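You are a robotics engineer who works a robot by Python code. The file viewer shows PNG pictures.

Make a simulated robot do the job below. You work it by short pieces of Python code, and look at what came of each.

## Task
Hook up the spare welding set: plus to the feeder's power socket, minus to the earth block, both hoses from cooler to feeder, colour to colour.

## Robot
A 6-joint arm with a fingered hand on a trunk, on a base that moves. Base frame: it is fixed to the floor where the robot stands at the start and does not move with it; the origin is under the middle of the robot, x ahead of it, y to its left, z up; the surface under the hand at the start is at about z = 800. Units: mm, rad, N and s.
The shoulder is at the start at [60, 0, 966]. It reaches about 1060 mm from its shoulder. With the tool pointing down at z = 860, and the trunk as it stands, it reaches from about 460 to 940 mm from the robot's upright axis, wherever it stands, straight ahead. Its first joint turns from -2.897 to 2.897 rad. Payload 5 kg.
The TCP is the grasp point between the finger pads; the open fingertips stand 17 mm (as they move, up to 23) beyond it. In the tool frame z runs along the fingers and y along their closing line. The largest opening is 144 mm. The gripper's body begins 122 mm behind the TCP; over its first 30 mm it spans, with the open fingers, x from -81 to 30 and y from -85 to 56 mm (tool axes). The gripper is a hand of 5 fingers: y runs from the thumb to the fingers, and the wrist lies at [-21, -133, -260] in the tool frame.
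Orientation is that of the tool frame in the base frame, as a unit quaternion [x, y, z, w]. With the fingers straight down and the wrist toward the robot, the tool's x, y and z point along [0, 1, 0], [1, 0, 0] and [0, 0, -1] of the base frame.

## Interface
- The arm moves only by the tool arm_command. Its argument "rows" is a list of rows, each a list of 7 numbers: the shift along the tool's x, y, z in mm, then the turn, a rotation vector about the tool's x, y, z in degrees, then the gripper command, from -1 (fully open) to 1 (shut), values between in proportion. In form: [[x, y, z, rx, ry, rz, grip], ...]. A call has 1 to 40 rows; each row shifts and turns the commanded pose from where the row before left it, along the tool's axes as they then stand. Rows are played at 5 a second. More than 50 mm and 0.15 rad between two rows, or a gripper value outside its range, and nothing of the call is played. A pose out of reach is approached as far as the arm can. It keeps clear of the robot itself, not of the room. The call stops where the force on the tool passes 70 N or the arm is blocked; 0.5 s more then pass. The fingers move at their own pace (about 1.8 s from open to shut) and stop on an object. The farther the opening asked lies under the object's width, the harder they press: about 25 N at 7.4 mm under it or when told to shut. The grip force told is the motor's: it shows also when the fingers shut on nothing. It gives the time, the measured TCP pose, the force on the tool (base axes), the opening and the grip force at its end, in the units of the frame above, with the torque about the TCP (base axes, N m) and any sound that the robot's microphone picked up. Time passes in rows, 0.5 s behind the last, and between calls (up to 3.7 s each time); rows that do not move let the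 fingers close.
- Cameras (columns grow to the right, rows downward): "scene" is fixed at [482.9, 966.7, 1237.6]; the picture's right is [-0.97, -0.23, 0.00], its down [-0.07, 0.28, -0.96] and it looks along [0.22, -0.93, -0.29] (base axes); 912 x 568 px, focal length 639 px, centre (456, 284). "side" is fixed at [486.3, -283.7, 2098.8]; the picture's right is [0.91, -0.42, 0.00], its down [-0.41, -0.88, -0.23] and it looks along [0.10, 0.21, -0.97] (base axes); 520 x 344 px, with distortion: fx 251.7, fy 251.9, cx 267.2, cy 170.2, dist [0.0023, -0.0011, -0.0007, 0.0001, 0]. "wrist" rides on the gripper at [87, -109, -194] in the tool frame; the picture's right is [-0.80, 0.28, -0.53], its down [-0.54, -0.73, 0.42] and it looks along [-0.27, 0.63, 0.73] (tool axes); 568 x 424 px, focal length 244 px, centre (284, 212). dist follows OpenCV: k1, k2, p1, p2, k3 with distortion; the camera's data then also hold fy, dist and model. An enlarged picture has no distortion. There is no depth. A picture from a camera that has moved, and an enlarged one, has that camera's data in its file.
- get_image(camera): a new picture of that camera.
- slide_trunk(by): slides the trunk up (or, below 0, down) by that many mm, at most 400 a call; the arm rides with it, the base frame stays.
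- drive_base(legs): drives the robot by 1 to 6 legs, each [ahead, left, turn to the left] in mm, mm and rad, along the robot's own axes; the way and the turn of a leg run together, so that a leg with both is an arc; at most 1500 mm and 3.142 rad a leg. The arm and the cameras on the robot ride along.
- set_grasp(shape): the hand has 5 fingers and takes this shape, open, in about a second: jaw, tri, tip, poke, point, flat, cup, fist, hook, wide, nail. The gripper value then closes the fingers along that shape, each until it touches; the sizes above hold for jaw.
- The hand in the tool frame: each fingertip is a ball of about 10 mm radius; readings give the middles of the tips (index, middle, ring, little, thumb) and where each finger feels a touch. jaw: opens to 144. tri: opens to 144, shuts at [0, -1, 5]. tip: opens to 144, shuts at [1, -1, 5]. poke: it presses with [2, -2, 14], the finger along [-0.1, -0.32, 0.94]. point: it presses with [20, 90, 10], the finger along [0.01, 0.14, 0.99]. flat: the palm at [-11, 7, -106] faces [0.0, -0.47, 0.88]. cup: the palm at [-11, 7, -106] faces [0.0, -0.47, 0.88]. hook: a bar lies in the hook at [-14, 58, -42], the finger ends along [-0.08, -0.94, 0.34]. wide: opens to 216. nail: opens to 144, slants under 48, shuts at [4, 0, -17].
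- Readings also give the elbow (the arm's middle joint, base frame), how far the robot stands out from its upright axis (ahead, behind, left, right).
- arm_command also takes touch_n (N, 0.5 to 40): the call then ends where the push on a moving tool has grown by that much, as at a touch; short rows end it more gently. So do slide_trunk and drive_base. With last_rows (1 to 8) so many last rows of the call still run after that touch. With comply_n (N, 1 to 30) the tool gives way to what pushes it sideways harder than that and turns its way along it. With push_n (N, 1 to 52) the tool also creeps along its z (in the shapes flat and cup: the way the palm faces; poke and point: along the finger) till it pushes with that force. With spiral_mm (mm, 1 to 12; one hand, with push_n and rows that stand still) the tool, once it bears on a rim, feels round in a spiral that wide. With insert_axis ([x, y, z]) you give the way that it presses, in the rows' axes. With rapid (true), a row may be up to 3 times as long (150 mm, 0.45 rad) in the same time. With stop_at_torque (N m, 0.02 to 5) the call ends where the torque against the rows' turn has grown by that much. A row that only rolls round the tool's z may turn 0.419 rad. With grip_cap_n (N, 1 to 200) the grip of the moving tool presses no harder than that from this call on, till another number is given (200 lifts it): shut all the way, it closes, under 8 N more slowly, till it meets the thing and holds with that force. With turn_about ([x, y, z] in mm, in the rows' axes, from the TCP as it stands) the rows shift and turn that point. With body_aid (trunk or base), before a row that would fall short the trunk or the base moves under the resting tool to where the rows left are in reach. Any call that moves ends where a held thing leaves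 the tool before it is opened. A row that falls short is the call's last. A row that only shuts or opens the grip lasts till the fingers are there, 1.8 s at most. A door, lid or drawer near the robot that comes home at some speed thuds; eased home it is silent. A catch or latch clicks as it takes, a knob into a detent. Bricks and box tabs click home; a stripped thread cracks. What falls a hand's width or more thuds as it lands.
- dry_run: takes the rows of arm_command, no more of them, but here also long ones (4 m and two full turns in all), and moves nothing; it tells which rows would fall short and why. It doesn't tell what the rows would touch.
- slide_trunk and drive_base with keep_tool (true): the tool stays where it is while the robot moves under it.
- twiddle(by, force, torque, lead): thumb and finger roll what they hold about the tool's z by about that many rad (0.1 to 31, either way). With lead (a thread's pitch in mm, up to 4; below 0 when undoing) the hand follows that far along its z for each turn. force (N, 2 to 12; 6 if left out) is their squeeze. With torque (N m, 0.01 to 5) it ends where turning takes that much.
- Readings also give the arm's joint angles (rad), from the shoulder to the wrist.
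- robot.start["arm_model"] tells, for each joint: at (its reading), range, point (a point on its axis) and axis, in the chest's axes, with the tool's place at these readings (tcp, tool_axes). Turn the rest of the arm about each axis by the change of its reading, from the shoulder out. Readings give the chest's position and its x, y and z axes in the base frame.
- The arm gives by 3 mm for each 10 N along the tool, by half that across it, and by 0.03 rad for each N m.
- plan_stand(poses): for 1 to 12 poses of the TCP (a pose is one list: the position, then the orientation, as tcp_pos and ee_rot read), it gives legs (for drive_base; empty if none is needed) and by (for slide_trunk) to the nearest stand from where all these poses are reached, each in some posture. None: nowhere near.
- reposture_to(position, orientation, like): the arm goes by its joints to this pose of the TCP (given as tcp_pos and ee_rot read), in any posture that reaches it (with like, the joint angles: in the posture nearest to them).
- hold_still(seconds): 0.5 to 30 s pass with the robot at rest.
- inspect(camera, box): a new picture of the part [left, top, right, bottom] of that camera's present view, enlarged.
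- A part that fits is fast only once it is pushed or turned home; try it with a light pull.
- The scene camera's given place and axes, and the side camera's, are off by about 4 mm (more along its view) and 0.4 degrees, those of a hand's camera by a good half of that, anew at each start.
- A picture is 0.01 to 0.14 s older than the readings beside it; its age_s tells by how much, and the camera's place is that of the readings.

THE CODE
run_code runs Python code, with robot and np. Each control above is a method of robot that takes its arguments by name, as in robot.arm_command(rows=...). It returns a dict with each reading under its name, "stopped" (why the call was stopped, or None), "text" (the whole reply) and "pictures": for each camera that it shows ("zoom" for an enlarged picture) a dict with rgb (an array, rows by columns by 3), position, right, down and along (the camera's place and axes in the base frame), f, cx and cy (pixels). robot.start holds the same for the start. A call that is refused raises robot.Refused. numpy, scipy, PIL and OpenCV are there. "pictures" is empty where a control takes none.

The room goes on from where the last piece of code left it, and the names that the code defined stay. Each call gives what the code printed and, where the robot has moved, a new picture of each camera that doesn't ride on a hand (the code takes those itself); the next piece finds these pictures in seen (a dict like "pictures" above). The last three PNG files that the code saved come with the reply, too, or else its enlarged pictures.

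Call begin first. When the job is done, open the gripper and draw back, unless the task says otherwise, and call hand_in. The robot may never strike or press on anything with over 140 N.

Request:
begin()

```text
The code runs in /workdir/runs/start0.
t: 0.0
tcp_pos: [546.8, -132.9, 1222.1]
ee_rot: [0.707, 0.707, 0.0, 0.0]
force: [-0.7, -0.3, -0.3]
moment: [-0.01, -0.03, 0.01]
gripper_width: 143.7
grip_force: 0.1
shape: jaw
fingertips: [[8.7, 80.9, 5.6], [-15.4, 82.5, 5.5], [-39.3, 83.3, -0.5], [-61.0, 79.5, -25.2], [-0.1, -83.1, 3.1]]
joint angles: [0.412, -0.094, 0.0, 1.361, -0.19, 1.522, -0.855]
elbow: [68.1, -2.9, 1323.3]
trunk travel left (down, up): [-375.0, 215.0]
robot x, y, heading: [-1.0, -0.1, -0.003]
stands out: [655.0, 319.0, 319.0, 319.0]
chest position: [0.5, -0.1, 965.5]
chest axes: [[1.0, 0.0, -0.0005], [0.0, 1.0, -0.0001], [0.0005, 0.0001, 1.0]]
at 0 s; pictures: scene, side
```

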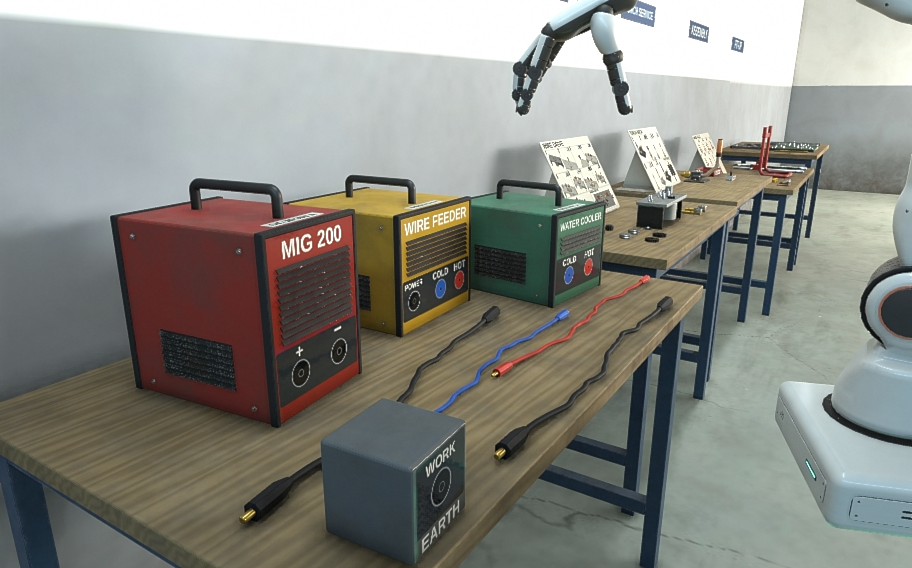

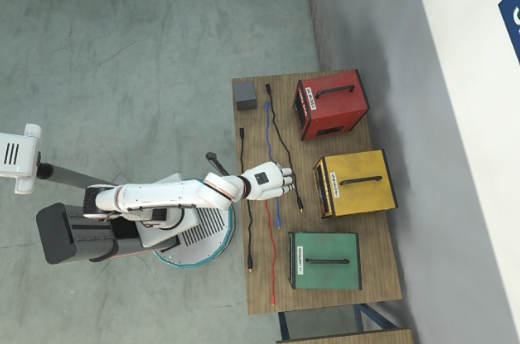

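```python
import json
from PIL import Image
print({k:(v if k!='pictures' else list(v)) for k,v in robot.start.items() if k!='text'})
def save(p,name,scale=1):
    im=Image.fromarray(p['rgb'])
    if scale!=1: im=im.resize((int(im.width*scale),int(im.height*scale)),Image.LANCZOS)
    im.save(name)
r=robot.inspect(camera='scene',box=[230,300,400,440]); save(r['pictures']['zoom'],'a.png')
print({k:(v if k!='rgb' else v.shape) for k,v in r['pictures']['zoom'].items()})
r=robot.inspect(camera='scene',box=[390,220,690,400]); save(r['pictures']['zoom'],'b.png')
r=robot.get_image(camera='wrist'); save(r['pictures']['wrist'],'c.png',2)
print({k:(v if k!='rgb' else v.shape) for k,v in r['pictures']['wrist'].items()})
```

```text
{'stopped': None, 't': 0.0, 'tcp_pos': [546.8, -132.9, 1222.1], 'ee_rot': [0.707, 0.707, 0.0, 0.0], 'force': [-0.7, -0.3, -0.3], 'moment': [-0.01, -0.03, 0.01], 'gripper_width': 143.7, 'grip_force': 0.1, 'shape': 'jaw', 'fingertips': [[8.7, 80.9, 5.6], [-15.4, 82.5, 5.5], [-39.3, 83.3, -0.5], [-61.0, 79.5, -25.2], [-0.1, -83.1, 3.1]], 'joint angles': [0.412, -0.094, 0.0, 1.361, -0.19, 1.522, -0.855], 'elbow': [68.1, -2.9, 1323.3], 'trunk travel left (down, up)': [-375.0, 215.0], 'robot x, y, heading': [-1.0, -0.1, -0.003], 'stands out': [655.0, 319.0, 319.0, 319.0], 'chest position': [0.5, -0.1, 965.5], 'chest axes': [[1.0, 0.0, -0.0005], [0.0, 1.0, -0.0001], [0.0005, 0.0001, 1.0]], 'pictures': ['scene', 'wrist', 'side'], 'arm_model': {'at': [0.4126, -0.09495, 0.0, 1.36188, -0.18954, 1.52105, -0.85504], 'range': [[-2.86234, 2.86234], [-1.46608, 2.05949], [0.0, 0.0], [0.03491, 2.56563], [-2.86234, 2.86234], [-2.86234, 2.86234], [-3.00197, 3.00197]], 'point': [[59.6, -0.1, -171.4], [59.5, -0.1, 0.3], [50.2, 4.0, 105.9], [64.3, -2.3, 356.1], [168.3, -47.8, 432.8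], [412.1, -154.6, 516.4], [454.3, -154.6, 460.5]], 'axis': [[0.0005, 0.0001, -1.0], [0.401, 0.9161, 0.0003], [0.0, 0.0, 0.0], [0.401, 0.9161, 0.0003], [0.874, -0.3827, 0.2996], [0.823, 0.5681, -0.0056], [0.6024, -0.0001, -0.7982]], 'slides': [False, False, False, False, False, False, False], 'tcp': [545.6, -133.3, 256.3], 'tool_axes': [[0.0001, 1.0, -0.0001], [1.0, -0.0001, 0.0008], [0.0008, -0.0001, -1.0]]}}
{'position': array([ 482.9,  966.7, 1237.6]), 'right': array([-0.9738, -0.2272,  0.    ]), 'down': array([-0.0652,  0.2794, -0.9579]), 'along': array([ 0.2177, -0.9329, -0.2869]), 'f': 2591.5, 'cx': 1028.1, 'cy': -64.9, 'age_s': 0.019, 'rgb': (568, 912, 3)}
{'position': array([ 438.5,  -46.3, 1414.9]), 'right': array([ 0.2852, -0.7956,  0.5345]), 'down': array([-0.7258, -0.5435, -0.4218]), 'along': array([ 0.626 , -0.2676, -0.7324]), 'f': 244.2, 'cx': 284.0, 'cy': 212.0, 'age_s': 0.023, 'rgb': (424, 568, 3)}
at 0 s; pictures: a.png, b.png, c.png
```

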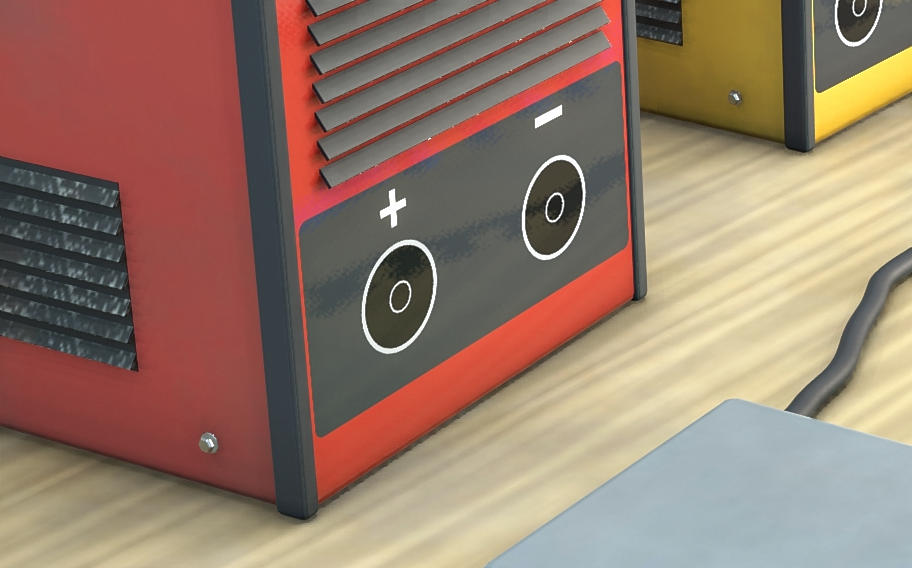

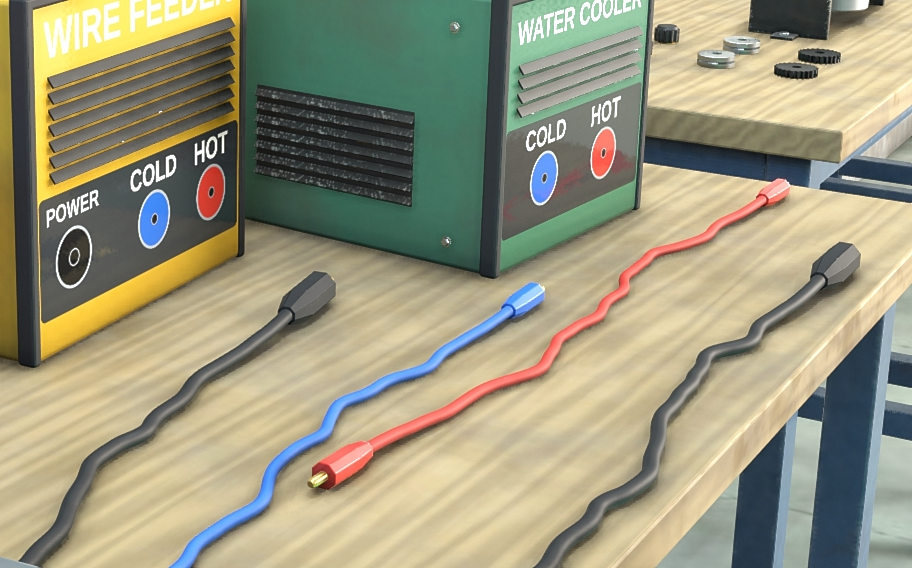

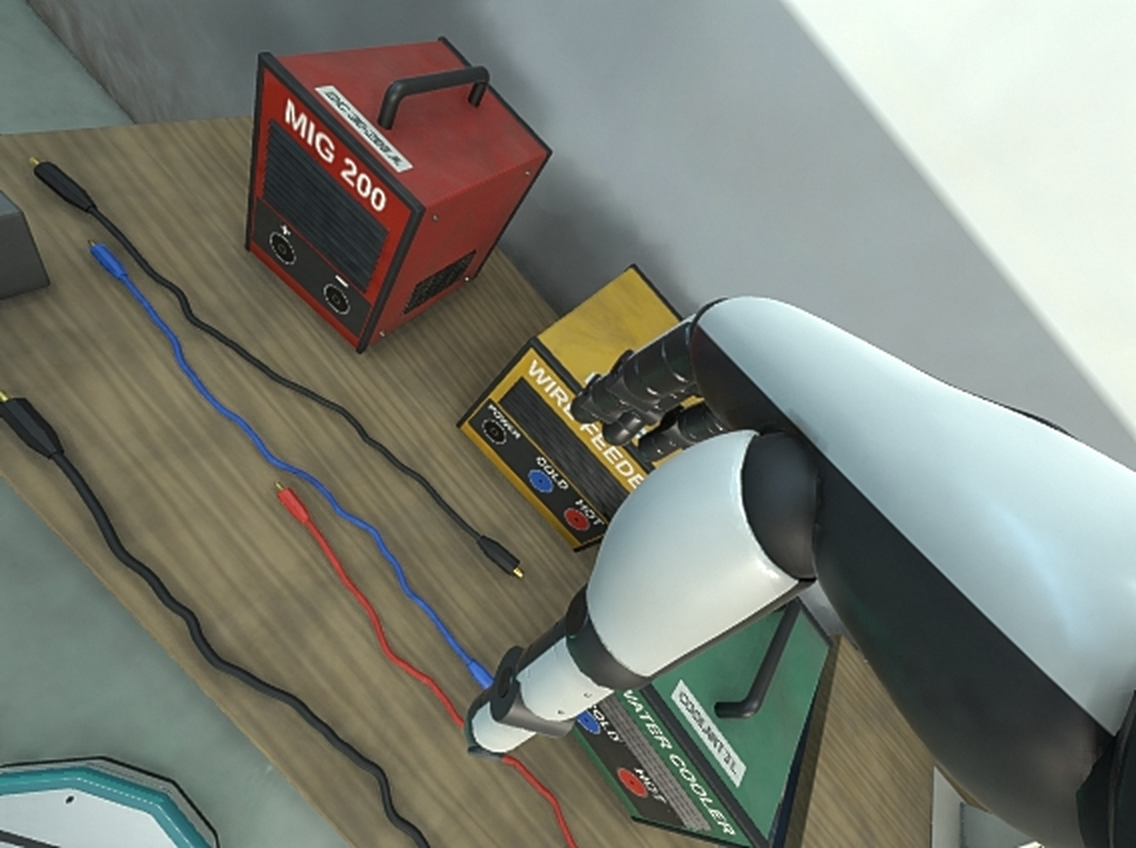

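```python
Z={}
r=robot.inspect(camera='scene',box=[220,400,540,568]); Z['s1']=r['pictures']['zoom']; save(Z['s1'],'a.png')
r=robot.inspect(camera='side',box=[220,60,420,200]); Z['d1']=r['pictures']['zoom']; save(Z['d1'],'b.png',2)
r=robot.inspect(camera='side',box=[220,190,420,330]); Z['d2']=r['pictures']['zoom']; save(Z['d2'],'c.png',2)
for k in ['scene','side','wrist']:
    print({a:b for a,b in robot.start['pictures'][k].items() if a!='rgb'})
print({a:b for a,b in Z['d1'].items() if a!='rgb'})
```

```text
{'position': array([ 482.9,  966.7, 1237.6]), 'right': array([-0.9738, -0.2272,  0.    ]), 'down': array([-0.0652,  0.2794, -0.9579]), 'along': array([ 0.2177, -0.9329, -0.2869]), 'f': 638.7, 'cx': 456.0, 'cy': 284.0, 'age_s': 0.019}
{'position': array([ 486.3, -283.7, 2098.8]), 'right': array([ 0.9081, -0.4188,  0.    ]), 'down': array([-0.4076, -0.8837, -0.2299]), 'along': array([ 0.0963,  0.2088, -0.9732]), 'f': 251.7, 'cx': 267.2, 'cy': 170.2, 'fy': 251.9, 'dist': array([ 0.0023, -0.0011, -0.0007,  0.0001,  0.    ]), 'model': 'radial', 'age_s': 0.05}
{'position': array([ 438.5,  -46.3, 1414.9]), 'right': array([ 0.2852, -0.7956,  0.5345]), 'down': array([-0.7258, -0.5435, -0.4218]), 'along': array([ 0.626 , -0.2676, -0.7324]), 'f': 244.2, 'cx': 284.0, 'cy': 212.0, 'age_s': 0.023}
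{'position': array([ 486.3, -283.7, 2098.8]), 'right': array([ 0.9081, -0.4188,  0.    ]), 'down': array([-0.4076, -0.8837, -0.2299]), 'along': array([ 0.0963,  0.2088, -0.9732]), 'f': 624.4, 'cx': 129.1, 'cy': 272.7, 'age_s': 0.05}
at 0 s; pictures: a.png, b.png, c.png
```

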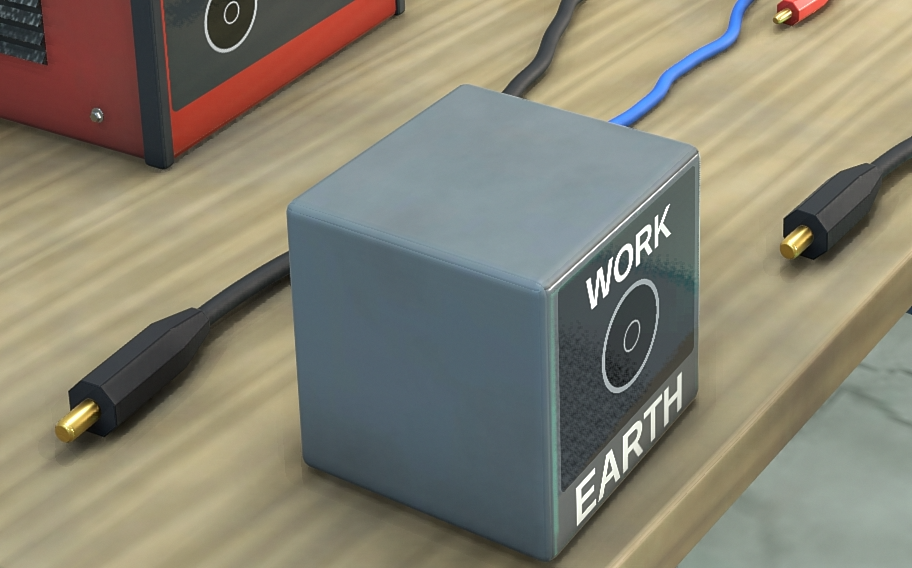

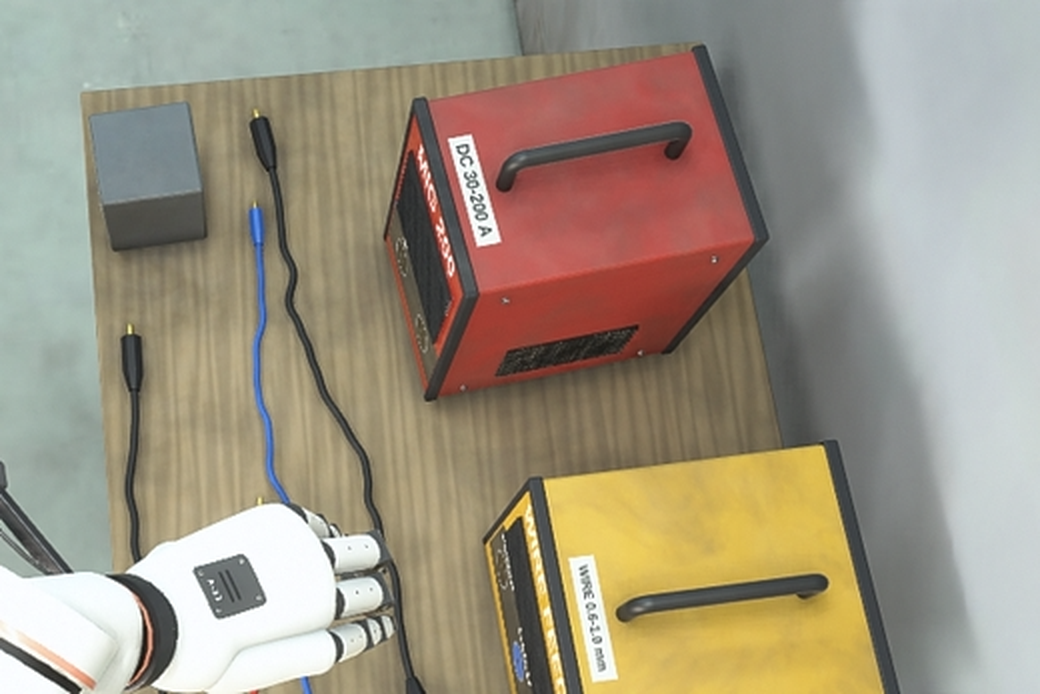

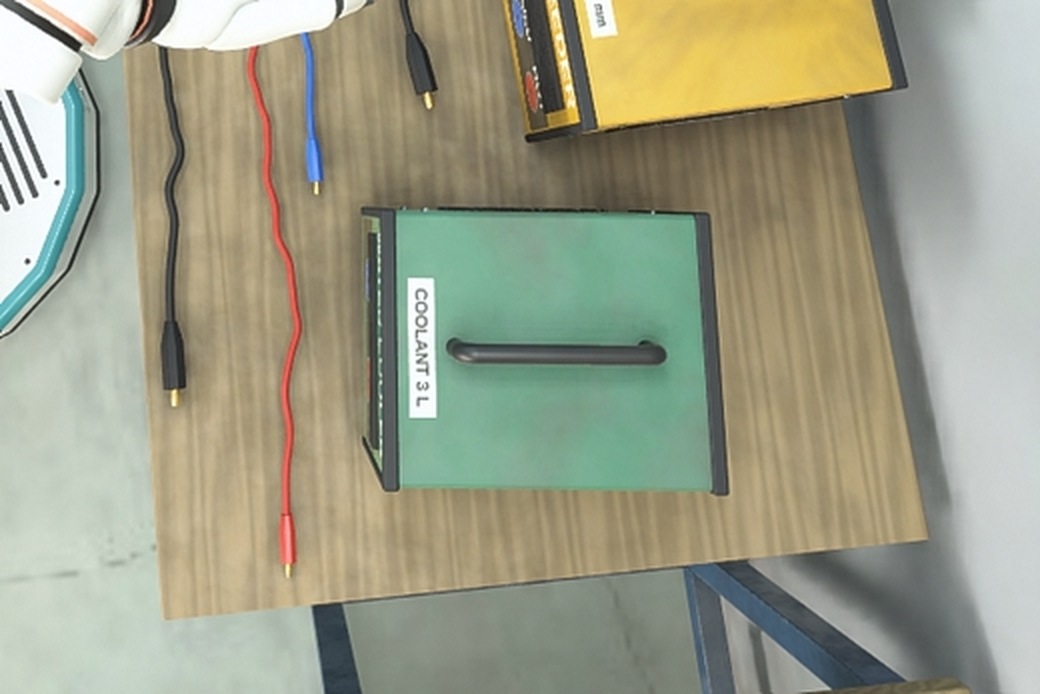

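```python
from scipy.spatial.transform import Rotation as Rot
np.set_printoptions(precision=2,suppress=True,linewidth=160)
def ray(p,u,v):
    d=p['along']+p['right']*(u-p['cx'])/p['f']+p['down']*(v-p['cy'])/p.get('fy',p['f'])
    return np.array(p['position'],float), d/np.linalg.norm(d)
def onz(p,u,v,z):
    o,d=ray(p,u,v); return o+d*(z-o[2])/d[2]
def proj(p,X):
    q=np.asarray(X,float)-p['position']; w=q@p['along']
    return np.array([p['cx']+p['f']*(q@p['right'])/w, p['cy']+p.get('fy',p['f'])*(q@p['down'])/w])
def tri(*obs):
    A=np.zeros((3,3));b=np.zeros(3);rs=[ray(*o) for o in obs]
    for o,d in rs:
        M=np.eye(3)-np.outer(d,d);A+=M;b+=M@o
    X=np.linalg.solve(A,b)
    return X,np.array([np.linalg.norm(np.cross(X-o,d)) for o,d in rs])
S0=robot.start['pictures']['scene'];W0=robot.start['pictures']['wrist'];D0=robot.start['pictures']['side']
d1=Z['d1'];d2=Z['d2']
print('plus',tri((S0,301,373),(W0,283/2,248/2)))
print('minus',tri((S0,339,351),(W0,336/2,298/2)))
print('power',tri((S0,414,300.5),(W0,494/2,430/2)))
print('fcold',tri((S0,440.5,288.5),(W0,540/2,481/2)))
print('fhot',tri((S0,459.5,280),(W0,577/2,517/2)))
print('ccold',tri((S0,569,275),(W0,586/2,718/2)))
print('chot',tri((S0,588,267),(W0,632/2,783/2)))
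print('A tipL',tri((S0,243,519),(W0,32/2,158/2),(d1,255/2,109/2)))
print('A tipR',tri((W0,522/2,576/2),(d2,430/2,108/2)))
print('red tipL',tri((S0,492,375),(W0,277/2,483/2),(d1,259/2,497/2)))
print('B tipL',tri((S0,497,456),(d1,130/2,324/2)))
for n,(p,u,v) in dict(AtipL=(d1,255,109),AbackL=(d1,271,170),AtipR=(d2,430,108),AbackR=(d2,411,32),blueL=(d1,254,199),bluebL=(d1,258,247),blueR=(d2,316,194),bluebR=(d2,312,137),redR=(d2,288,578),redbR=(d2,288,514),BL=(d1,130,324),BbL=(d1,134,392),BR=(d2,174,406),BbR=(d2,171,322)).items():
    print(n,onz(p,u/2,v/2,812))
for n,(p,u,v) in dict(t1=(d1,81,92),t2=(d2,165,619),t3=(d2,927,540),mig_fr=(d1,430,401),feed_fl=(d1,484,543),feed_fr=(d2,528,141),cool_fl=(d2,362,208),cool_fr=(d2,363,440),e1=(d1,113,250),e2=(d1,206,236)).items():
    print(n,onz(p,u/2,v/2,800))
s1=Z['s1']
for n,(u,v) in dict(e_near=(553,562),e_far=(697,400),e_back=(303,466),mig_fl=(163,168),mig_fr=(400,14)).items(): print(n,onz(s1,u,v,800))
```

```text
plus (array([890.41, 200.04, 854.03]), array([1.06, 1.06]))
minus (array([869.38, 113.27, 854.85]), array([1.35, 1.35]))
power (array([ 828.14, -151.17,  856.04]), array([1.77, 1.77]))
fcold (array([ 799.  , -243.04,  854.46]), array([1.42, 1.42]))
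fhot (array([ 777.65, -314.5 ,  855.03]), array([3.99, 3.99]))
ccold (array([ 551.2 , -408.29,  853.51]), array([3.16, 3.16]))
chot (array([ 511.75, -493.  ,  851.43]), array([1.99, 1.99]))
A tipL (array([830.53, 460.7 , 808.87]), array([0.14, 5.35, 5.34]))
A tipR (array([ 678.79, -277.95,  828.54]), array([0.95, 0.95]))
red tipL (array([640.12,  37.08, 804.42]), array([1.19, 5.93, 5.64]))
B tipL (array([590.77, 281.19, 809.37]), array([0.29, 0.29]))
AtipL [827.02 463.84 812.  ]
AbackL [811.01 385.48 812.  ]
AtipR [ 682.12 -277.37  812.  ]
AbackR [ 699.08 -199.52  812.  ]
blueL [778.22 360.58 812.  ]
bluebL [757.53 304.9  812.  ]
blueR [ 539.82 -305.86  812.  ]
bluebR [ 560.28 -253.24  812.  ]
redR [ 365.3  -612.45  812.  ]
redbR [ 388.78 -562.27  812.  ]
BL [590.27 280.   812.  ]
BbL [562.63 205.17 812.  ]
BR [ 329.35 -428.85  812.  ]
BbR [ 358.   -356.83  812.  ]
t1 [654.8  576.21 800.  ]
t2 [ 243.99 -598.85  800.  ]
t3 [ 932.38 -841.17  800.  ]
mig_fr [854.5   63.93 800.  ]
feed_fl [ 835.15 -103.75  800.  ]
feed_fr [ 760.13 -349.24  800.  ]
cool_fl [ 576.68 -338.02  800.  ]
cool_fr [ 482.09 -535.43  800.  ]
e1 [609.46 375.77 800.  ]
e2 [712.15 347.46 800.  ]
e_near [638.85 476.68 800.  ]
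e_far [610.22 379.76 800.  ]
e_back [741.87 450.06 800.  ]
mig_fl [897.25 264.15 800.  ]
mig_fr [850.99  73.74 800.  ]
at 0 s; pictures: none, as the robot has not moved
```

```python
def zoom(cam,u,v,w,h=None):
    W,H={'scene':(912,568),'side':(520,344),'wrist':(568,424)}[cam]
    h=h or w*H/W
    l=min(max(u-w/2,0),W-w);t=min(max(v-h/2,0),H-h)
    return robot.inspect(camera=cam,box=[float(l),float(t),float(l+w),float(t+h)])['pictures']['zoom']
a=zoom('scene',270,500,100);b=zoom('scene',510,445,100);c=zoom('scene',505,370,80);d=zoom('scene',441,487,120)
Image.fromarray(np.vstack([np.hstack([a['rgb'],b['rgb']]),np.hstack([c['rgb'],d['rgb']])])).save('a.png')
for n,o in dict(mig_top_fr=((S0,354,210),(W0,420/2,205/2)),mig_top_fl=((S0,256,235),(W0,262/2,55/2)),feed_top_fl=((S0,395,216),(W0,531/2,341/2)),cool_top_fr=((S0,604,203),(d2,386/2,490/2)),cool_top_fl=((S0,553,218),(d2,385/2,208/2)),e_top=((s1,546,288),(d1,90/2,115/2))).items(): print(n,tri(*o))
```

```text
mig_top_fr (array([ 857.37,   59.07, 1068.59]), array([3.75, 3.75]))
mig_top_fl (array([ 907.02,  255.23, 1064.49]), array([1.49, 1.49]))
feed_top_fl (array([ 845.37, -110.27, 1024.92]), array([1.49, 1.49]))
cool_top_fr (array([ 483.27, -540.23,  993.45]), array([0.1, 0.1]))
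cool_top_fl (array([ 582.27, -338.28,  991.39]), array([0.89, 0.89]))
e_top (array([639.09, 476.56, 906.  ]), array([0.06, 0.06]))
at 0 s; pictures: a.png
```

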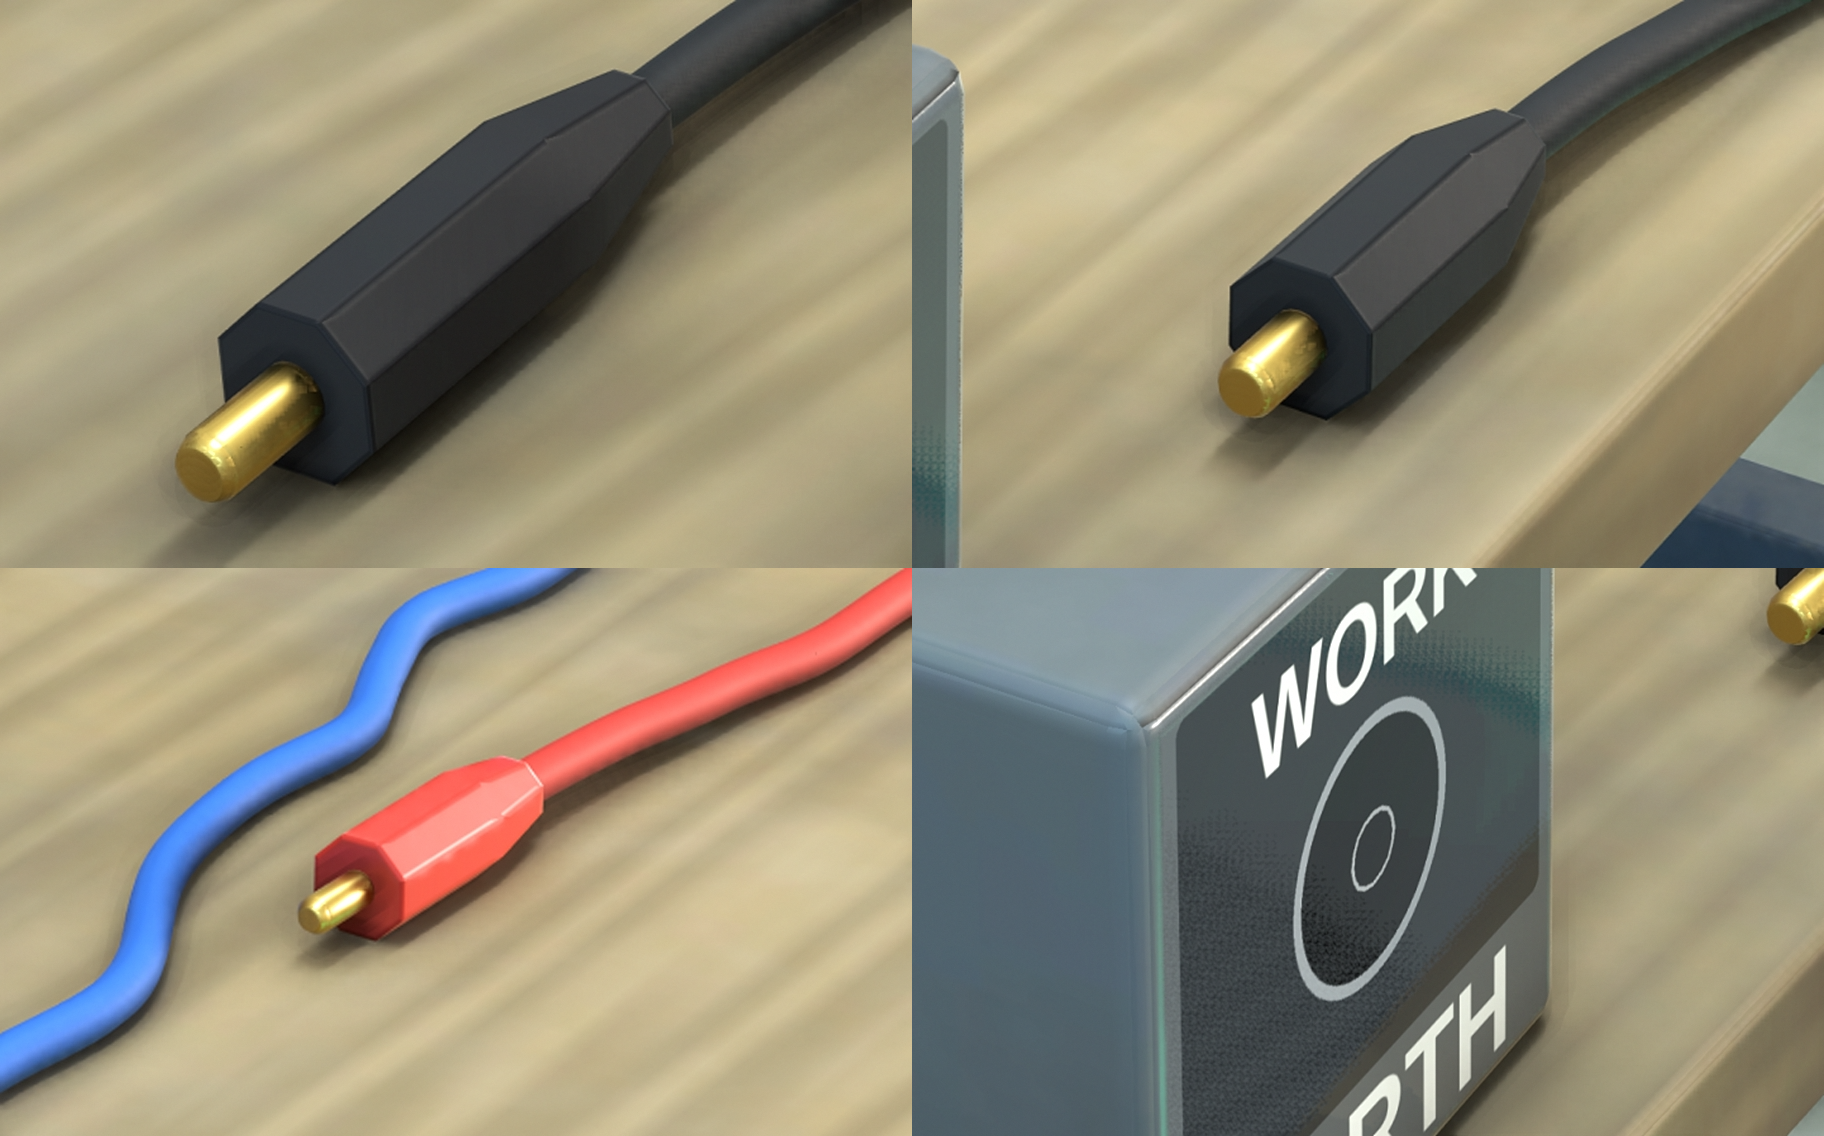

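```python
def show(r,keys=('t','tcp_pos','ee_rot','force','moment','gripper_width','grip_force','stopped')):
    print(' | '.join(f"{k}:{r.get(k)}" for k in keys))
ims=[]
for sh in ['tri','tip','jaw']:
    r=robot.set_grasp(shape=sh); print(sh,r['fingertips'])
    for g in [0.3,0.7]:
        r=robot.arm_command(rows=[[0,0,0,0,0,0,g]]*2); print(g,r['gripper_width'],r['fingertips'])
    ims.append(np.hstack([zoom('scene',580,80,260)['rgb'],cv2.resize(robot.get_image(camera='wrist')['pictures']['wrist']['rgb'],(761,568))]) if (cv2:=__import__('cv2')) else None)
print(r['text'])
Image.fromarray(np.vstack(ims)).save('a.png')
```

```text
tri [[12.7, 80.9, 5.0], [-12.8, 82.2, 5.9], [-37.2, -9.9, -76.4], [-52.1, -12.7, -81.7], [-0.1, -83.1, 3.1]]
0.3 50.4 [[11.9, 34.3, 5.3], [-13.1, 34.3, 4.5], [-34.8, -9.9, -78.9], [-51.4, -12.9, -88.2], [-0.9, -37.3, 5.9]]
0.7 21.5 [[13.5, 18.9, 6.1], [-13.1, 21.0, 5.1], [-34.8, -9.9, -78.9], [-51.4, -12.9, -88.2], [-0.5, -21.6, 4.6]]
tip [[2.3, 80.7, 4.7], [-12.8, -6.0, -59.4], [-34.8, -9.9, -78.9], [-51.0, -12.4, -87.4], [0.2, -82.2, 3.1]]
0.3 51.0 [[1.0, 35.4, 5.1], [-11.8, -5.8, -67.0], [-36.1, -10.4, -79.1], [-51.8, -12.7, -86.7], [0.3, -36.2, 4.4]]
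0.7 20.3 [[1.0, 19.8, 6.0], [-12.2, -4.3, -67.0], [-35.4, -9.6, -78.8], [-52.1, -12.9, -88.5], [0.1, -22.1, 3.9]]
jaw [[7.5, 77.9, 5.9], [-16.0, 78.3, 5.4], [-39.9, 71.3, 2.1], [-60.8, 64.5, -19.9], [-0.1, -82.2, 3.1]]
0.3 48.5 [[8.1, 33.9, 6.0], [-15.2, 35.1, 6.2], [-39.6, 36.1, 0.9], [-61.0, 40.2, -17.1], [-0.5, -33.5, 4.2]]
0.7 20.8 [[8.1, 18.4, 6.7], [-15.0, 19.9, 4.6], [-38.5, 21.3, 1.1], [-60.6, 24.0, -16.3], [0.7, -19.3, 3.2]]
t: 14.9
tcp_pos: [546.8, -133.3, 1222.5]
ee_rot: [0.707, 0.707, -0.001, -0.001]
force: [0.8, -0.1, 0.7]
mean force: [-0.18, 0.2, 0.02]
moment: [0.0, -0.03, 0.02]
gripper_width: 20.8
grip_force: 0.1
shape: jaw
fingertips: [[8.1, 18.4, 6.7], [-15.0, 19.9, 4.6], [-38.5, 21.3, 1.1], [-60.6, 24.0, -16.3], [0.7, -19.3, 3.2]]
joint angles: [0.414, -0.094, 0.0, 1.36, -0.19, 1.524, -0.857]
elbow: [64.5, -2.2, 1321.7]
joints allow a turn about the tool's z of: [1.745, -1.222]
trunk travel left (down, up): [-375.0, 215.0]
robot x, y, heading: [-1.0, -0.1, -0.003]
stands out: [623.0, 319.0, 319.0, 319.0]
chest position: [0.5, -0.1, 965.5]
chest axes: [[1.0, 0.0, -0.0005], [0.0, 1.0, -0.0001], [0.0005, 0.0001, 1.0]]
at 15 s; pictures: scene, side, a.png
```

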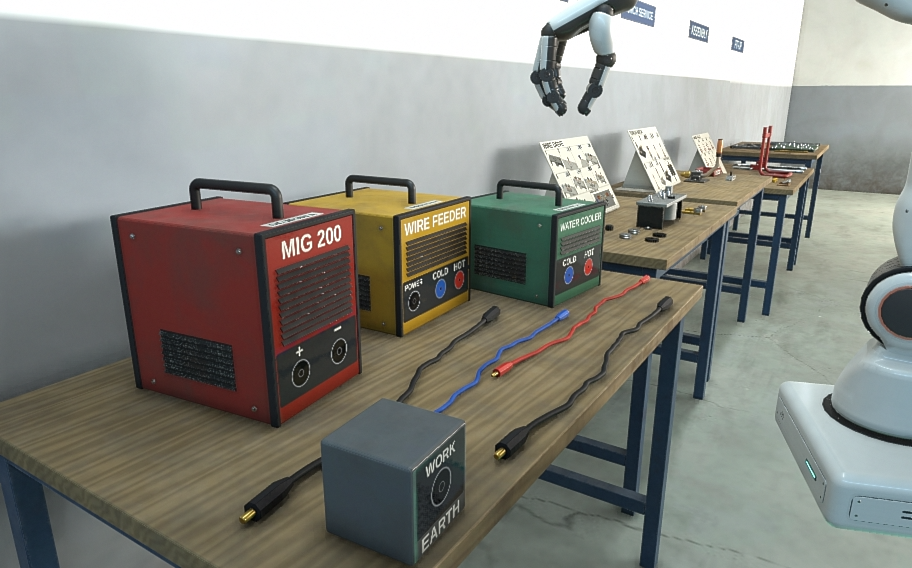

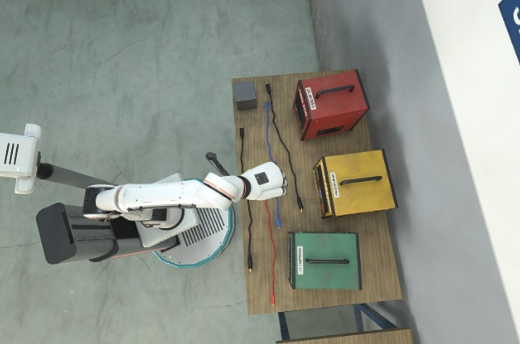

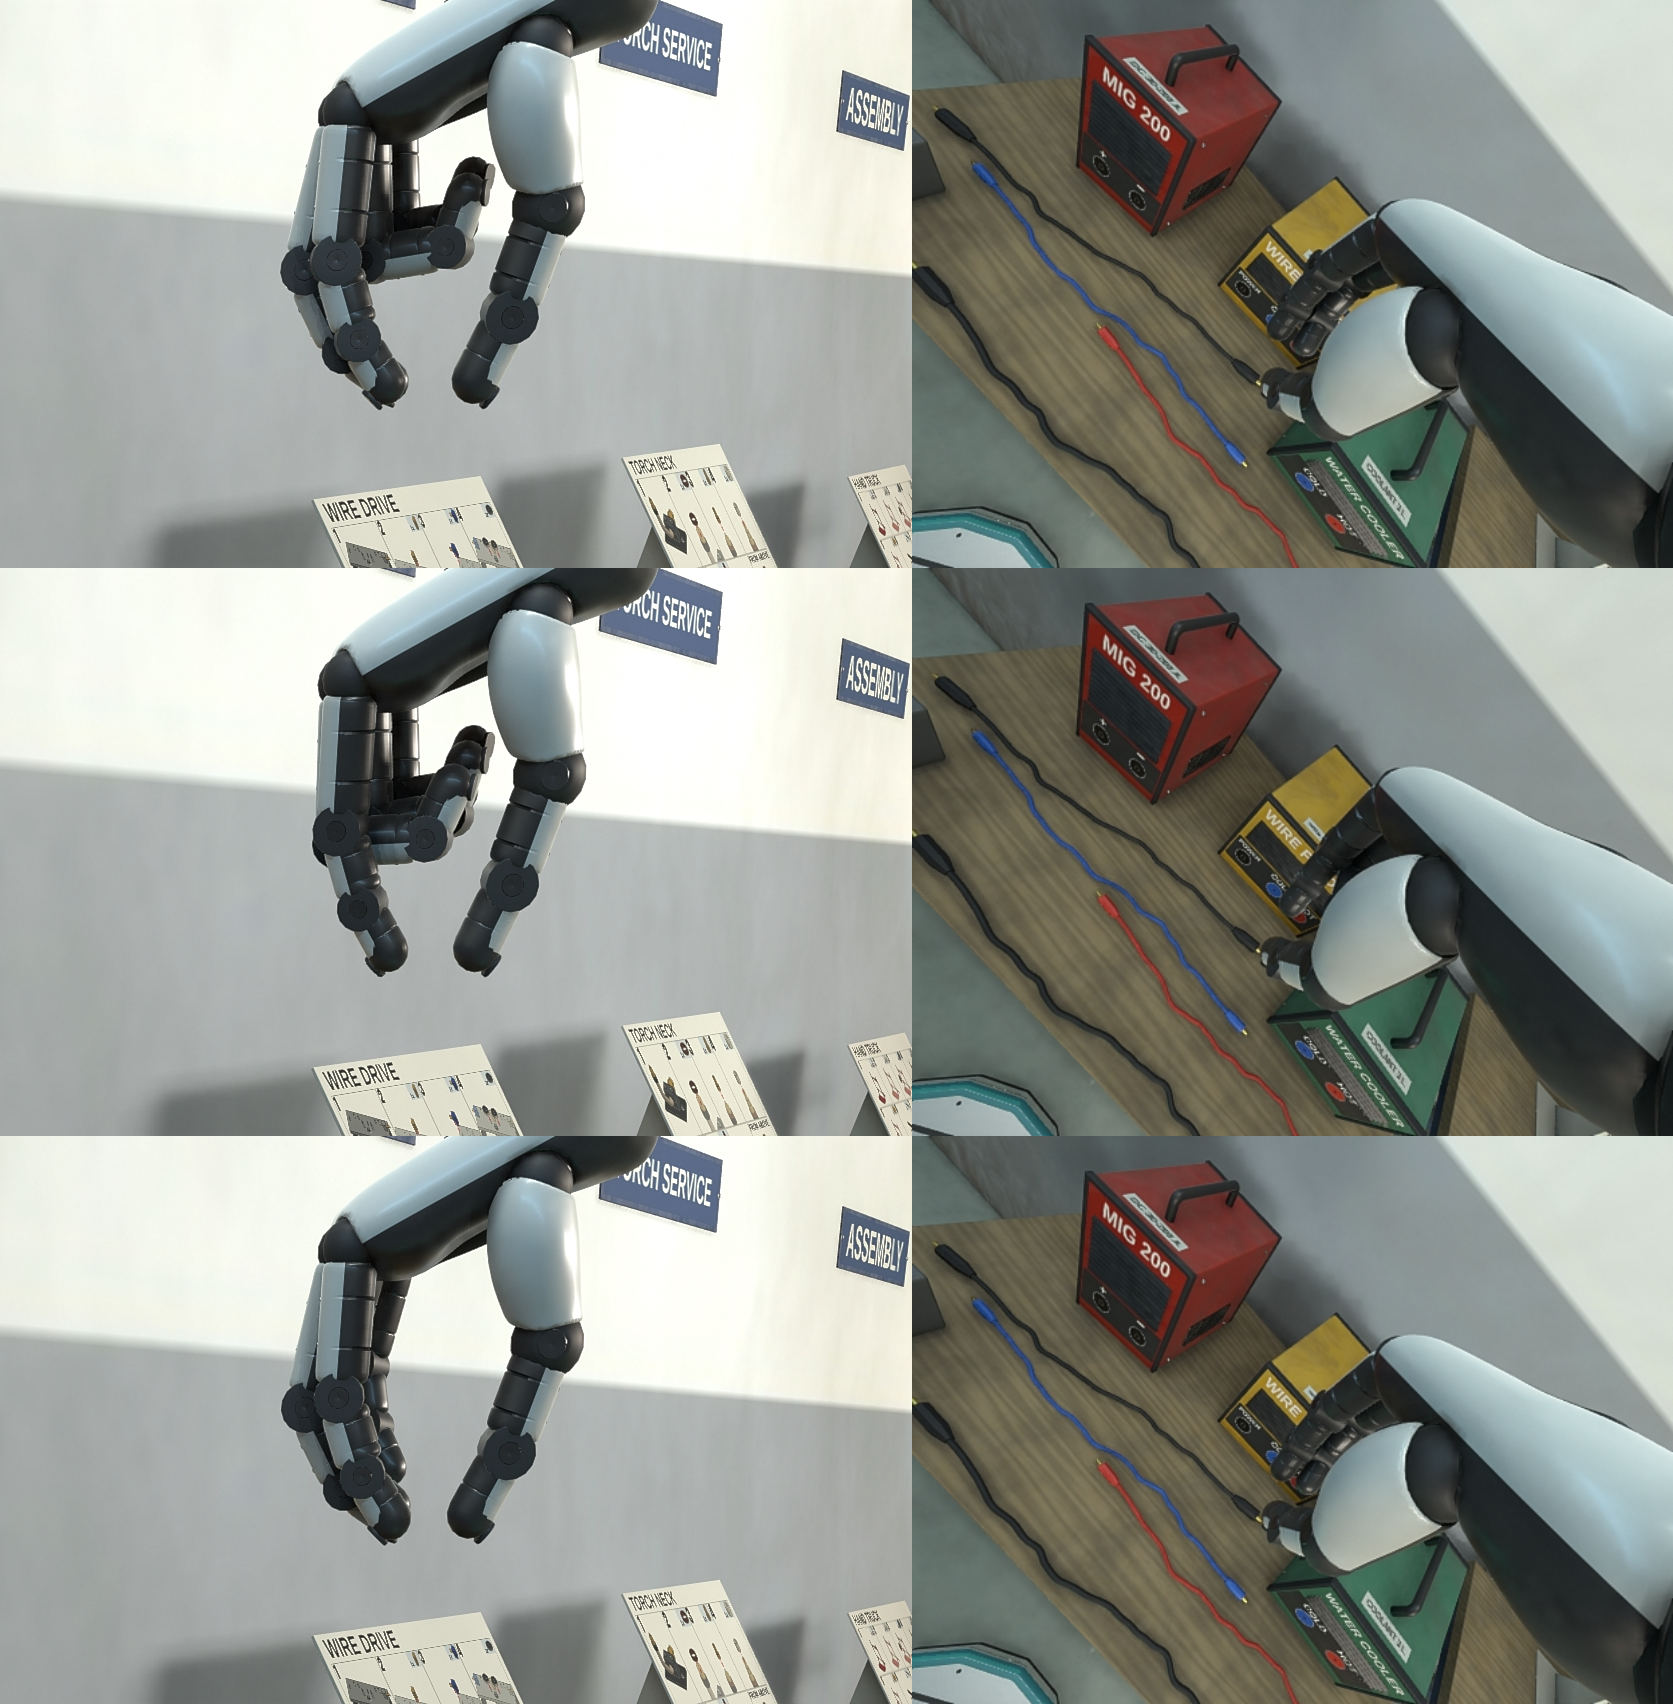

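```python
import cv2
from scipy.optimize import least_squares
AM=robot.start['arm_model']; JI=[0,1,3,4,5,6]
Q0=np.array(AM['at']);PT=np.array(AM['point']);AX=np.array(AM['axis']);RG=np.array(AM['range'])
T0=np.array(AM['tcp']);R0=np.array(AM['tool_axes']).T
def fk(q,pts=False):
    R=np.eye(3);t=np.zeros(3);P=[]
    for i in JI:
        P.append(R@PT[i]+t)
        a=AX[i]/np.linalg.norm(AX[i]);Ri=Rot.from_rotvec(a*(q[i]-Q0[i])).as_matrix()
        t=t+R@(PT[i]-Ri@PT[i]);R=R@Ri
    if pts: return R@T0+t,R@R0,np.array(P)
    return R@T0+t,R@R0
ST={}
def upd(r):
    ST.update({k:v for k,v in r.items() if k!='pictures'}); ST['last']=r; return r
upd(r)
def pose(): return np.array(ST['tcp_pos'],float),Rot.from_quat(ST['ee_rot']).as_matrix()
def chest(): return np.array(ST['chest position'],float),np.array(ST['chest axes'],float).T
def ik(p,R,q=None,ch=None):
    c,C=ch or chest(); q=np.array(ST['joint angles'] if q is None else q,float)
    pl=C.T@(p-c);Rl=C.T@R
    def f(x):
        qq=q.copy();qq[JI]=x;a,B=fk(qq)
        return np.r_[a-pl,300*Rot.from_matrix(B@Rl.T).as_rotvec()]
    s=least_squares(f,np.clip(q[JI],RG[JI,0]+1e-3,RG[JI,1]-1e-3),bounds=(RG[JI,0],RG[JI,1]),max_nfev=60)
    q=q.copy();q[JI]=s.x
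    return q,np.linalg.norm(s.fun)
def hd(deg): return np.array([np.cos(np.radians(deg)),np.sin(np.radians(deg)),0.])
UP=np.array([0,0,1.])
def Rg(head,tilt,roll=0,sgn=1):
    """plug tip heading `head`; tool z leans toward the tip by tilt; sgn=1: tip on the tool's +x side"""
    f=hd(head);t=np.radians(tilt)
    z=f*np.sin(t)-UP*np.cos(t);x=sgn*(f*np.cos(t)+UP*np.sin(t));R=np.c_[x,np.cross(z,x),z]
    return Rot.from_rotvec(f*np.radians(roll)).as_matrix()@R
def quat(R): return [float(v) for v in Rot.from_matrix(R).as_quat()]
def mkch(x,y,h,z): return np.array([x,y,z],float),Rot.from_euler('z',h,degrees=True).as_matrix()
def path(poses,p=None,R=None,step=40,ang=0.12):
    if p is None: p,R=pose()
    out=[]
    for p1,R1 in poses:
        p1=np.array(p1,float);w=Rot.from_matrix(R.T@R1).as_rotvec()
        n=max(1,int(np.ceil(max(np.linalg.norm(p1-p)/step,np.linalg.norm(w)/ang))))
        for i in range(1,n+1): out.append((p+(p1-p)*i/n,R@Rot.from_rotvec(w*i/n).as_matrix()))
        p,R=p1,R1
    return out
def track(poses,q=None,ch=None,p=None,R=None,verbose=True):
    q=np.array(ST['joint angles'] if q is None else q,float);mx=0;me=0
    for a,B in path(poses,p,R,step=60,ang=0.2):
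        q1,e=ik(a,B,q,ch);mx=max(mx,np.abs(q1-q).max());me=max(me,e);q=q1
    if verbose: print('q',q,'max dq %.2f err %.1f'%(mx,me))
    return q
print(fk(np.array(ST['joint angles']))[0]+chest()[0],pose()[0])
U=hd(-19.3);V=hd(70.7)
def uv(u,v,z): return U*u+V*v+UP*z
for v0 in [200,400,600]:
  for zc in [965,1100]:
    print('base v',v0,'chest z',zc)
    ch=mkch(*(V*v0)[:2],-19.3,zc)
    q,e=ik(uv(560,v0,1000),Rg(70.7,0),ch=ch)
    q=track([(uv(634,672,900),Rg(78,30)),(uv(634,672,815),Rg(78,30))],q,ch,uv(560,v0,1000),Rg(70.7,0))
    q=track([(uv(634,672,900),Rg(78,30)),(uv(700,480,880),Rg(-12,30)),(uv(745,480,855),Rg(-12,30))],q,ch,uv(634,672,815),Rg(78,30))
```

```text
[ 545.8  -133.85 1222.02] [ 546.8 -133.3 1222.5]
base v 200 chest z 965
q [-0.59  0.52  0.    1.72  0.71  0.15 -0.1 ] max dq 0.31 err 0.0
q [-0.65  0.72  0.    1.28 -1.29  1.46  2.19] max dq 0.74 err 0.0
base v 200 chest z 1100
q [-0.59  0.76  0.    1.72  2.53  0.2  -1.95] max dq 0.72 err 0.0
q [-0.65  0.91  0.    1.31  2.56 -1.29  0.02] max dq 0.72 err 0.0
base v 400 chest z 965
q [-0.23  0.33  0.    2.01  1.32  0.4  -1.09] max dq 0.29 err 0.0
q [-0.36  0.46  0.    1.7  -1.29  1.09  2.29] max dq 1.07 err 0.0
base v 400 chest z 1100
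q [-0.23  0.62  0.    2.01  2.01  0.47 -1.88] max dq 0.41 err 0.0
q [-0.36  0.68  0.    1.73  2.21 -0.95 -0.01] max dq 1.95 err 61.5
base v 600 chest z 965
q [ 0.2   0.32  0.    2.02  1.06  0.75 -1.34] max dq 0.36 err 0.0
q [ 0.01  0.38  0.    1.82 -1.29  0.76  2.23] max dq 1.24 err 0.0
base v 600 chest z 1100
q [ 0.2   0.61  0.    2.02  1.47  0.71 -1.81] max dq 0.64 err 0.0
q [ 0.01  0.61  0.    1.86  1.84 -0.67 -0.09] max dq 1.98 err 61.4
at 15 s; pictures: none, as the robot has not moved
```

```python
r=upd(robot.set_grasp(shape='tip'))
r=upd(robot.drive_base(legs=[[0,0,-0.334],[0,450,0]])); print(r['text'])
for zc in [750,830,900]:
    print('chest z',zc)
    ch=mkch(*(V*450)[:2],-19.3,zc)
    q,e=ik(uv(560,450,1000),Rg(70.7,0),ch=ch)
    q=track([(uv(634,672,900),Rg(78,30)),(uv(634,672,815),Rg(78,30))],q,ch,uv(560,450,1000),Rg(70.7,0))
    q=track([(uv(634,672,900),Rg(78,30)),(uv(700,480,880),Rg(-12,30)),(uv(745,480,855),Rg(-12,30))],q,ch,uv(634,672,815),Rg(78,30))
```

```text
t: 19.7
tcp_pos: [619.4, 116.8, 1221.4]
ee_rot: [0.815, 0.58, 0.0, -0.001]
force: [-0.2, 0.6, -0.3]
moment: [0.02, -0.02, -0.02]
gripper_width: 143.7
grip_force: 0.1
shape: tip
fingertips: [[0.0, 81.0, 4.5], [-12.9, -4.6, -67.0], [-35.0, -10.1, -78.1], [-52.2, -12.2, -87.1], [0.9, -83.3, 2.6]]
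joint angles: [0.412, -0.094, 0.0, 1.36, -0.192, 1.524, -0.855]
elbow: [205.2, 399.0, 1321.2]
trunk travel left (down, up): [-375.0, 215.0]
robot x, y, heading: [148.2, 426.4, -0.334]
stands out: [641.0, 319.0, 319.0, 319.0]
chest position: [149.2, 424.2, 965.0]
chest axes: [[0.9443, -0.3291, -0.0005], [0.3291, 0.9443, 0.0001], [0.0005, -0.0003, 1.0]]
chest z 750
q [-0.12  0.06  0.    1.78  0.46  0.82 -0.42] max dq 0.16 err 0.0
q [-0.27  0.26  0.    1.44 -1.18  1.38  1.72] max dq 0.36 err 0.0
chest z 830
q [-0.12  0.12  0.    1.92  0.68  0.65 -0.6 ] max dq 0.19 err 0.0
q [-0.27  0.29  0.    1.59 -1.19  1.22  1.93] max dq 0.47 err 0.0
chest z 900
q [-0.12  0.2   0.    2.    0.96  0.54 -0.85] max dq 0.22 err 0.0
q [-0.27  0.35  0.    1.69 -1.24  1.1   2.11] max dq 0.65 err 0.0
at 20 s; pictures: scene, side
```

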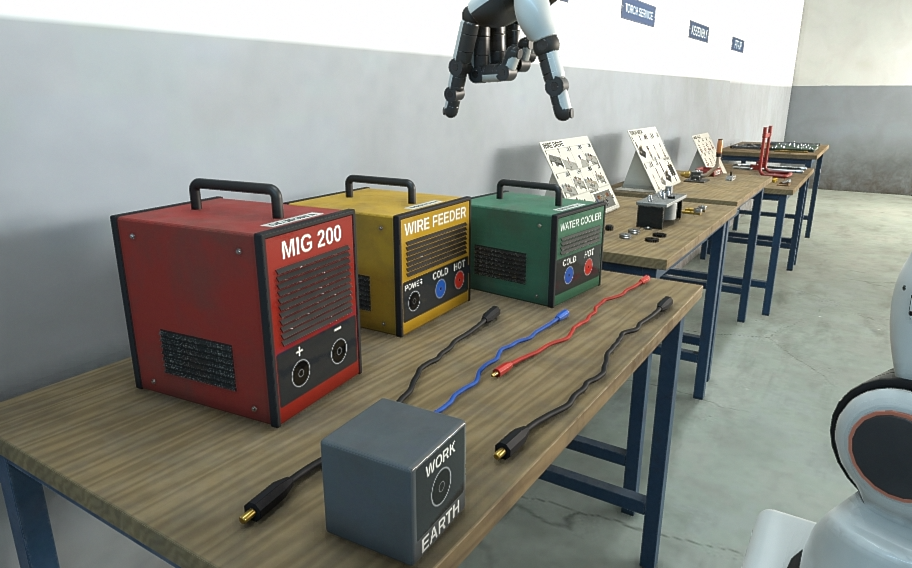

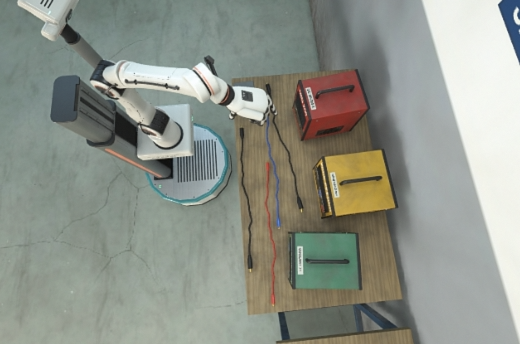

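```python
G={'g':-1.0}
def gw(w): return float(np.clip(1-2*w/144,-1,1))
def mkrows(poses,g=None,step=40,ang=0.12):
    g=G['g'] if g is None else g
    p,R=pose();rows=[]
    for a,B in path(poses,p,R,step,ang):
        rows.append([float(v) for v in np.r_[R.T@(a-p),np.degrees(Rot.from_matrix(R.T@B).as_rotvec()),g]]);p,R=a,B
    return rows
def brief(r):
    p,R=pose()
    extra=[l for l in r['text'].split('\n') if not l.startswith(('t:','tcp_pos','ee_rot','force','moment','gripper_width','grip_force','shape','fingertips','joint angles','elbow','trunk travel','robot x','stands out','chest','joints allow'))]
    print(f"t{r['t']} p{p} F{r['force']} M{r['moment']} w{r['gripper_width']} gf{r['grip_force']} q{np.round(r['joint angles'],2)[JI]} stop:{r['stopped']}",extra)
def go(*poses,g=None,step=40,ang=0.12,hold=0,quiet=False,**kw):
    if g is not None: G['g']=g
    rows=mkrows(poses,None,step,ang)+[[0,0,0,0,0,0,G['g']]]*hold
    for i in range(0,len(rows),40):
        r=upd(robot.arm_command(rows=rows[i:i+40],**kw))
        if r['stopped']: break
    if not quiet or r['stopped']: brief(r)
    p,R=pose();e=p-np.array(poses[-1][0]);ea=np.degrees(Rot.from_matrix(R@poses[-1][1].T).as_rotvec())
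    if np.linalg.norm(e)>2 or np.linalg.norm(ea)>1: print('   err',e,ea)
    return r
def dry(*poses):
    rows=mkrows(poses,None,150,0.4); r=robot.dry_run(rows=rows); print(r['text'] if isinstance(r,dict) and 'text' in r else r)
def grip(g,n=2,**kw):
    G['g']=g; r=upd(robot.arm_command(rows=[[0,0,0,0,0,0,g]]*n,**kw)); brief(r); return r
def wimg():
    p=robot.get_image(camera='wrist')['pictures']['wrist'];p['pose']=pose();return p
def zat(cam,X,w):
    base={'scene':S0,'side':D0}.get(cam)
    if base is None: base=wcam()
    u,v=proj(base,X);p=zoom(cam,u,v,w);p['pose']=pose();p['cam']=cam;return p
_p,_R=np.array(robot.start['tcp_pos']),Rot.from_quat(robot.start['ee_rot']).as_matrix()
WC=dict(position=_R.T@(W0['position']-_p),right=_R.T@W0['right'],down=_R.T@W0['down'],along=_R.T@W0['along'])
def wcam(p=None,R=None):
    if p is None:p,R=pose()
    return dict(position=p+R@WC['position'],right=R@WC['right'],down=R@WC['down'],along=R@WC['along'],f=244.2,cx=284,cy=212)
def tile(ps,name,cols=2,h=568):
    ims=[p['rgb'] if isinstance(p,dict) else p for p in ps]
    ims=[cv2.resize(i,(int(round(i.shape[1]*h/i.shape[0])),h),interpolation=cv2.INTER_CUBIC) if i.shape[0]!=h else i for i in ims]
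    rows=[np.hstack(ims[i:i+cols]) for i in range(0,len(ims),cols)];Wm=max(r.shape[1] for r in rows)
    Image.fromarray(np.vstack([np.pad(r,((0,0),(0,Wm-r.shape[1]),(0,0))) for r in rows])).save(name)
r=upd(robot.slide_trunk(by=-150));brief(r)
SOCK=dict(plus=np.array([890.,200,855]),minus=np.array([869.,113,855]),power=np.array([828.,-151,855]),fcold=np.array([799.,-243,855]),fhot=np.array([778.,-314,855]),ccold=np.array([551.,-408,854]),chot=np.array([512.,-493,854]),earth=np.array([622.,428,855]))
tg=[(uv(600,420,960),Rg(45,0))]
track(tg);dry(*tg)
```

```text
t22.1 p[ 619.5  117.9 1072.2] F[0.2, 0.5, -0.1] M[0.0, 0.03, -0.03] w143.7 gf0.0 q[ 0.41 -0.09  1.36 -0.19  1.52 -0.86] stop:None []
q [-0.02 -0.11  0.    1.66 -0.66  1.2   0.23] max dq 0.37 err 0.0
every row is in reach
fingertips at the last pose, as now bent (base frame): [[763.0, 140.0, 956.0], [693.0, 192.0, 1027.0], [674.0, 180.0, 1038.0], [660.0, 170.0, 1048.0], [647.0, 257.0, 956.0]]
at 22 s; pictures: scene, side
```

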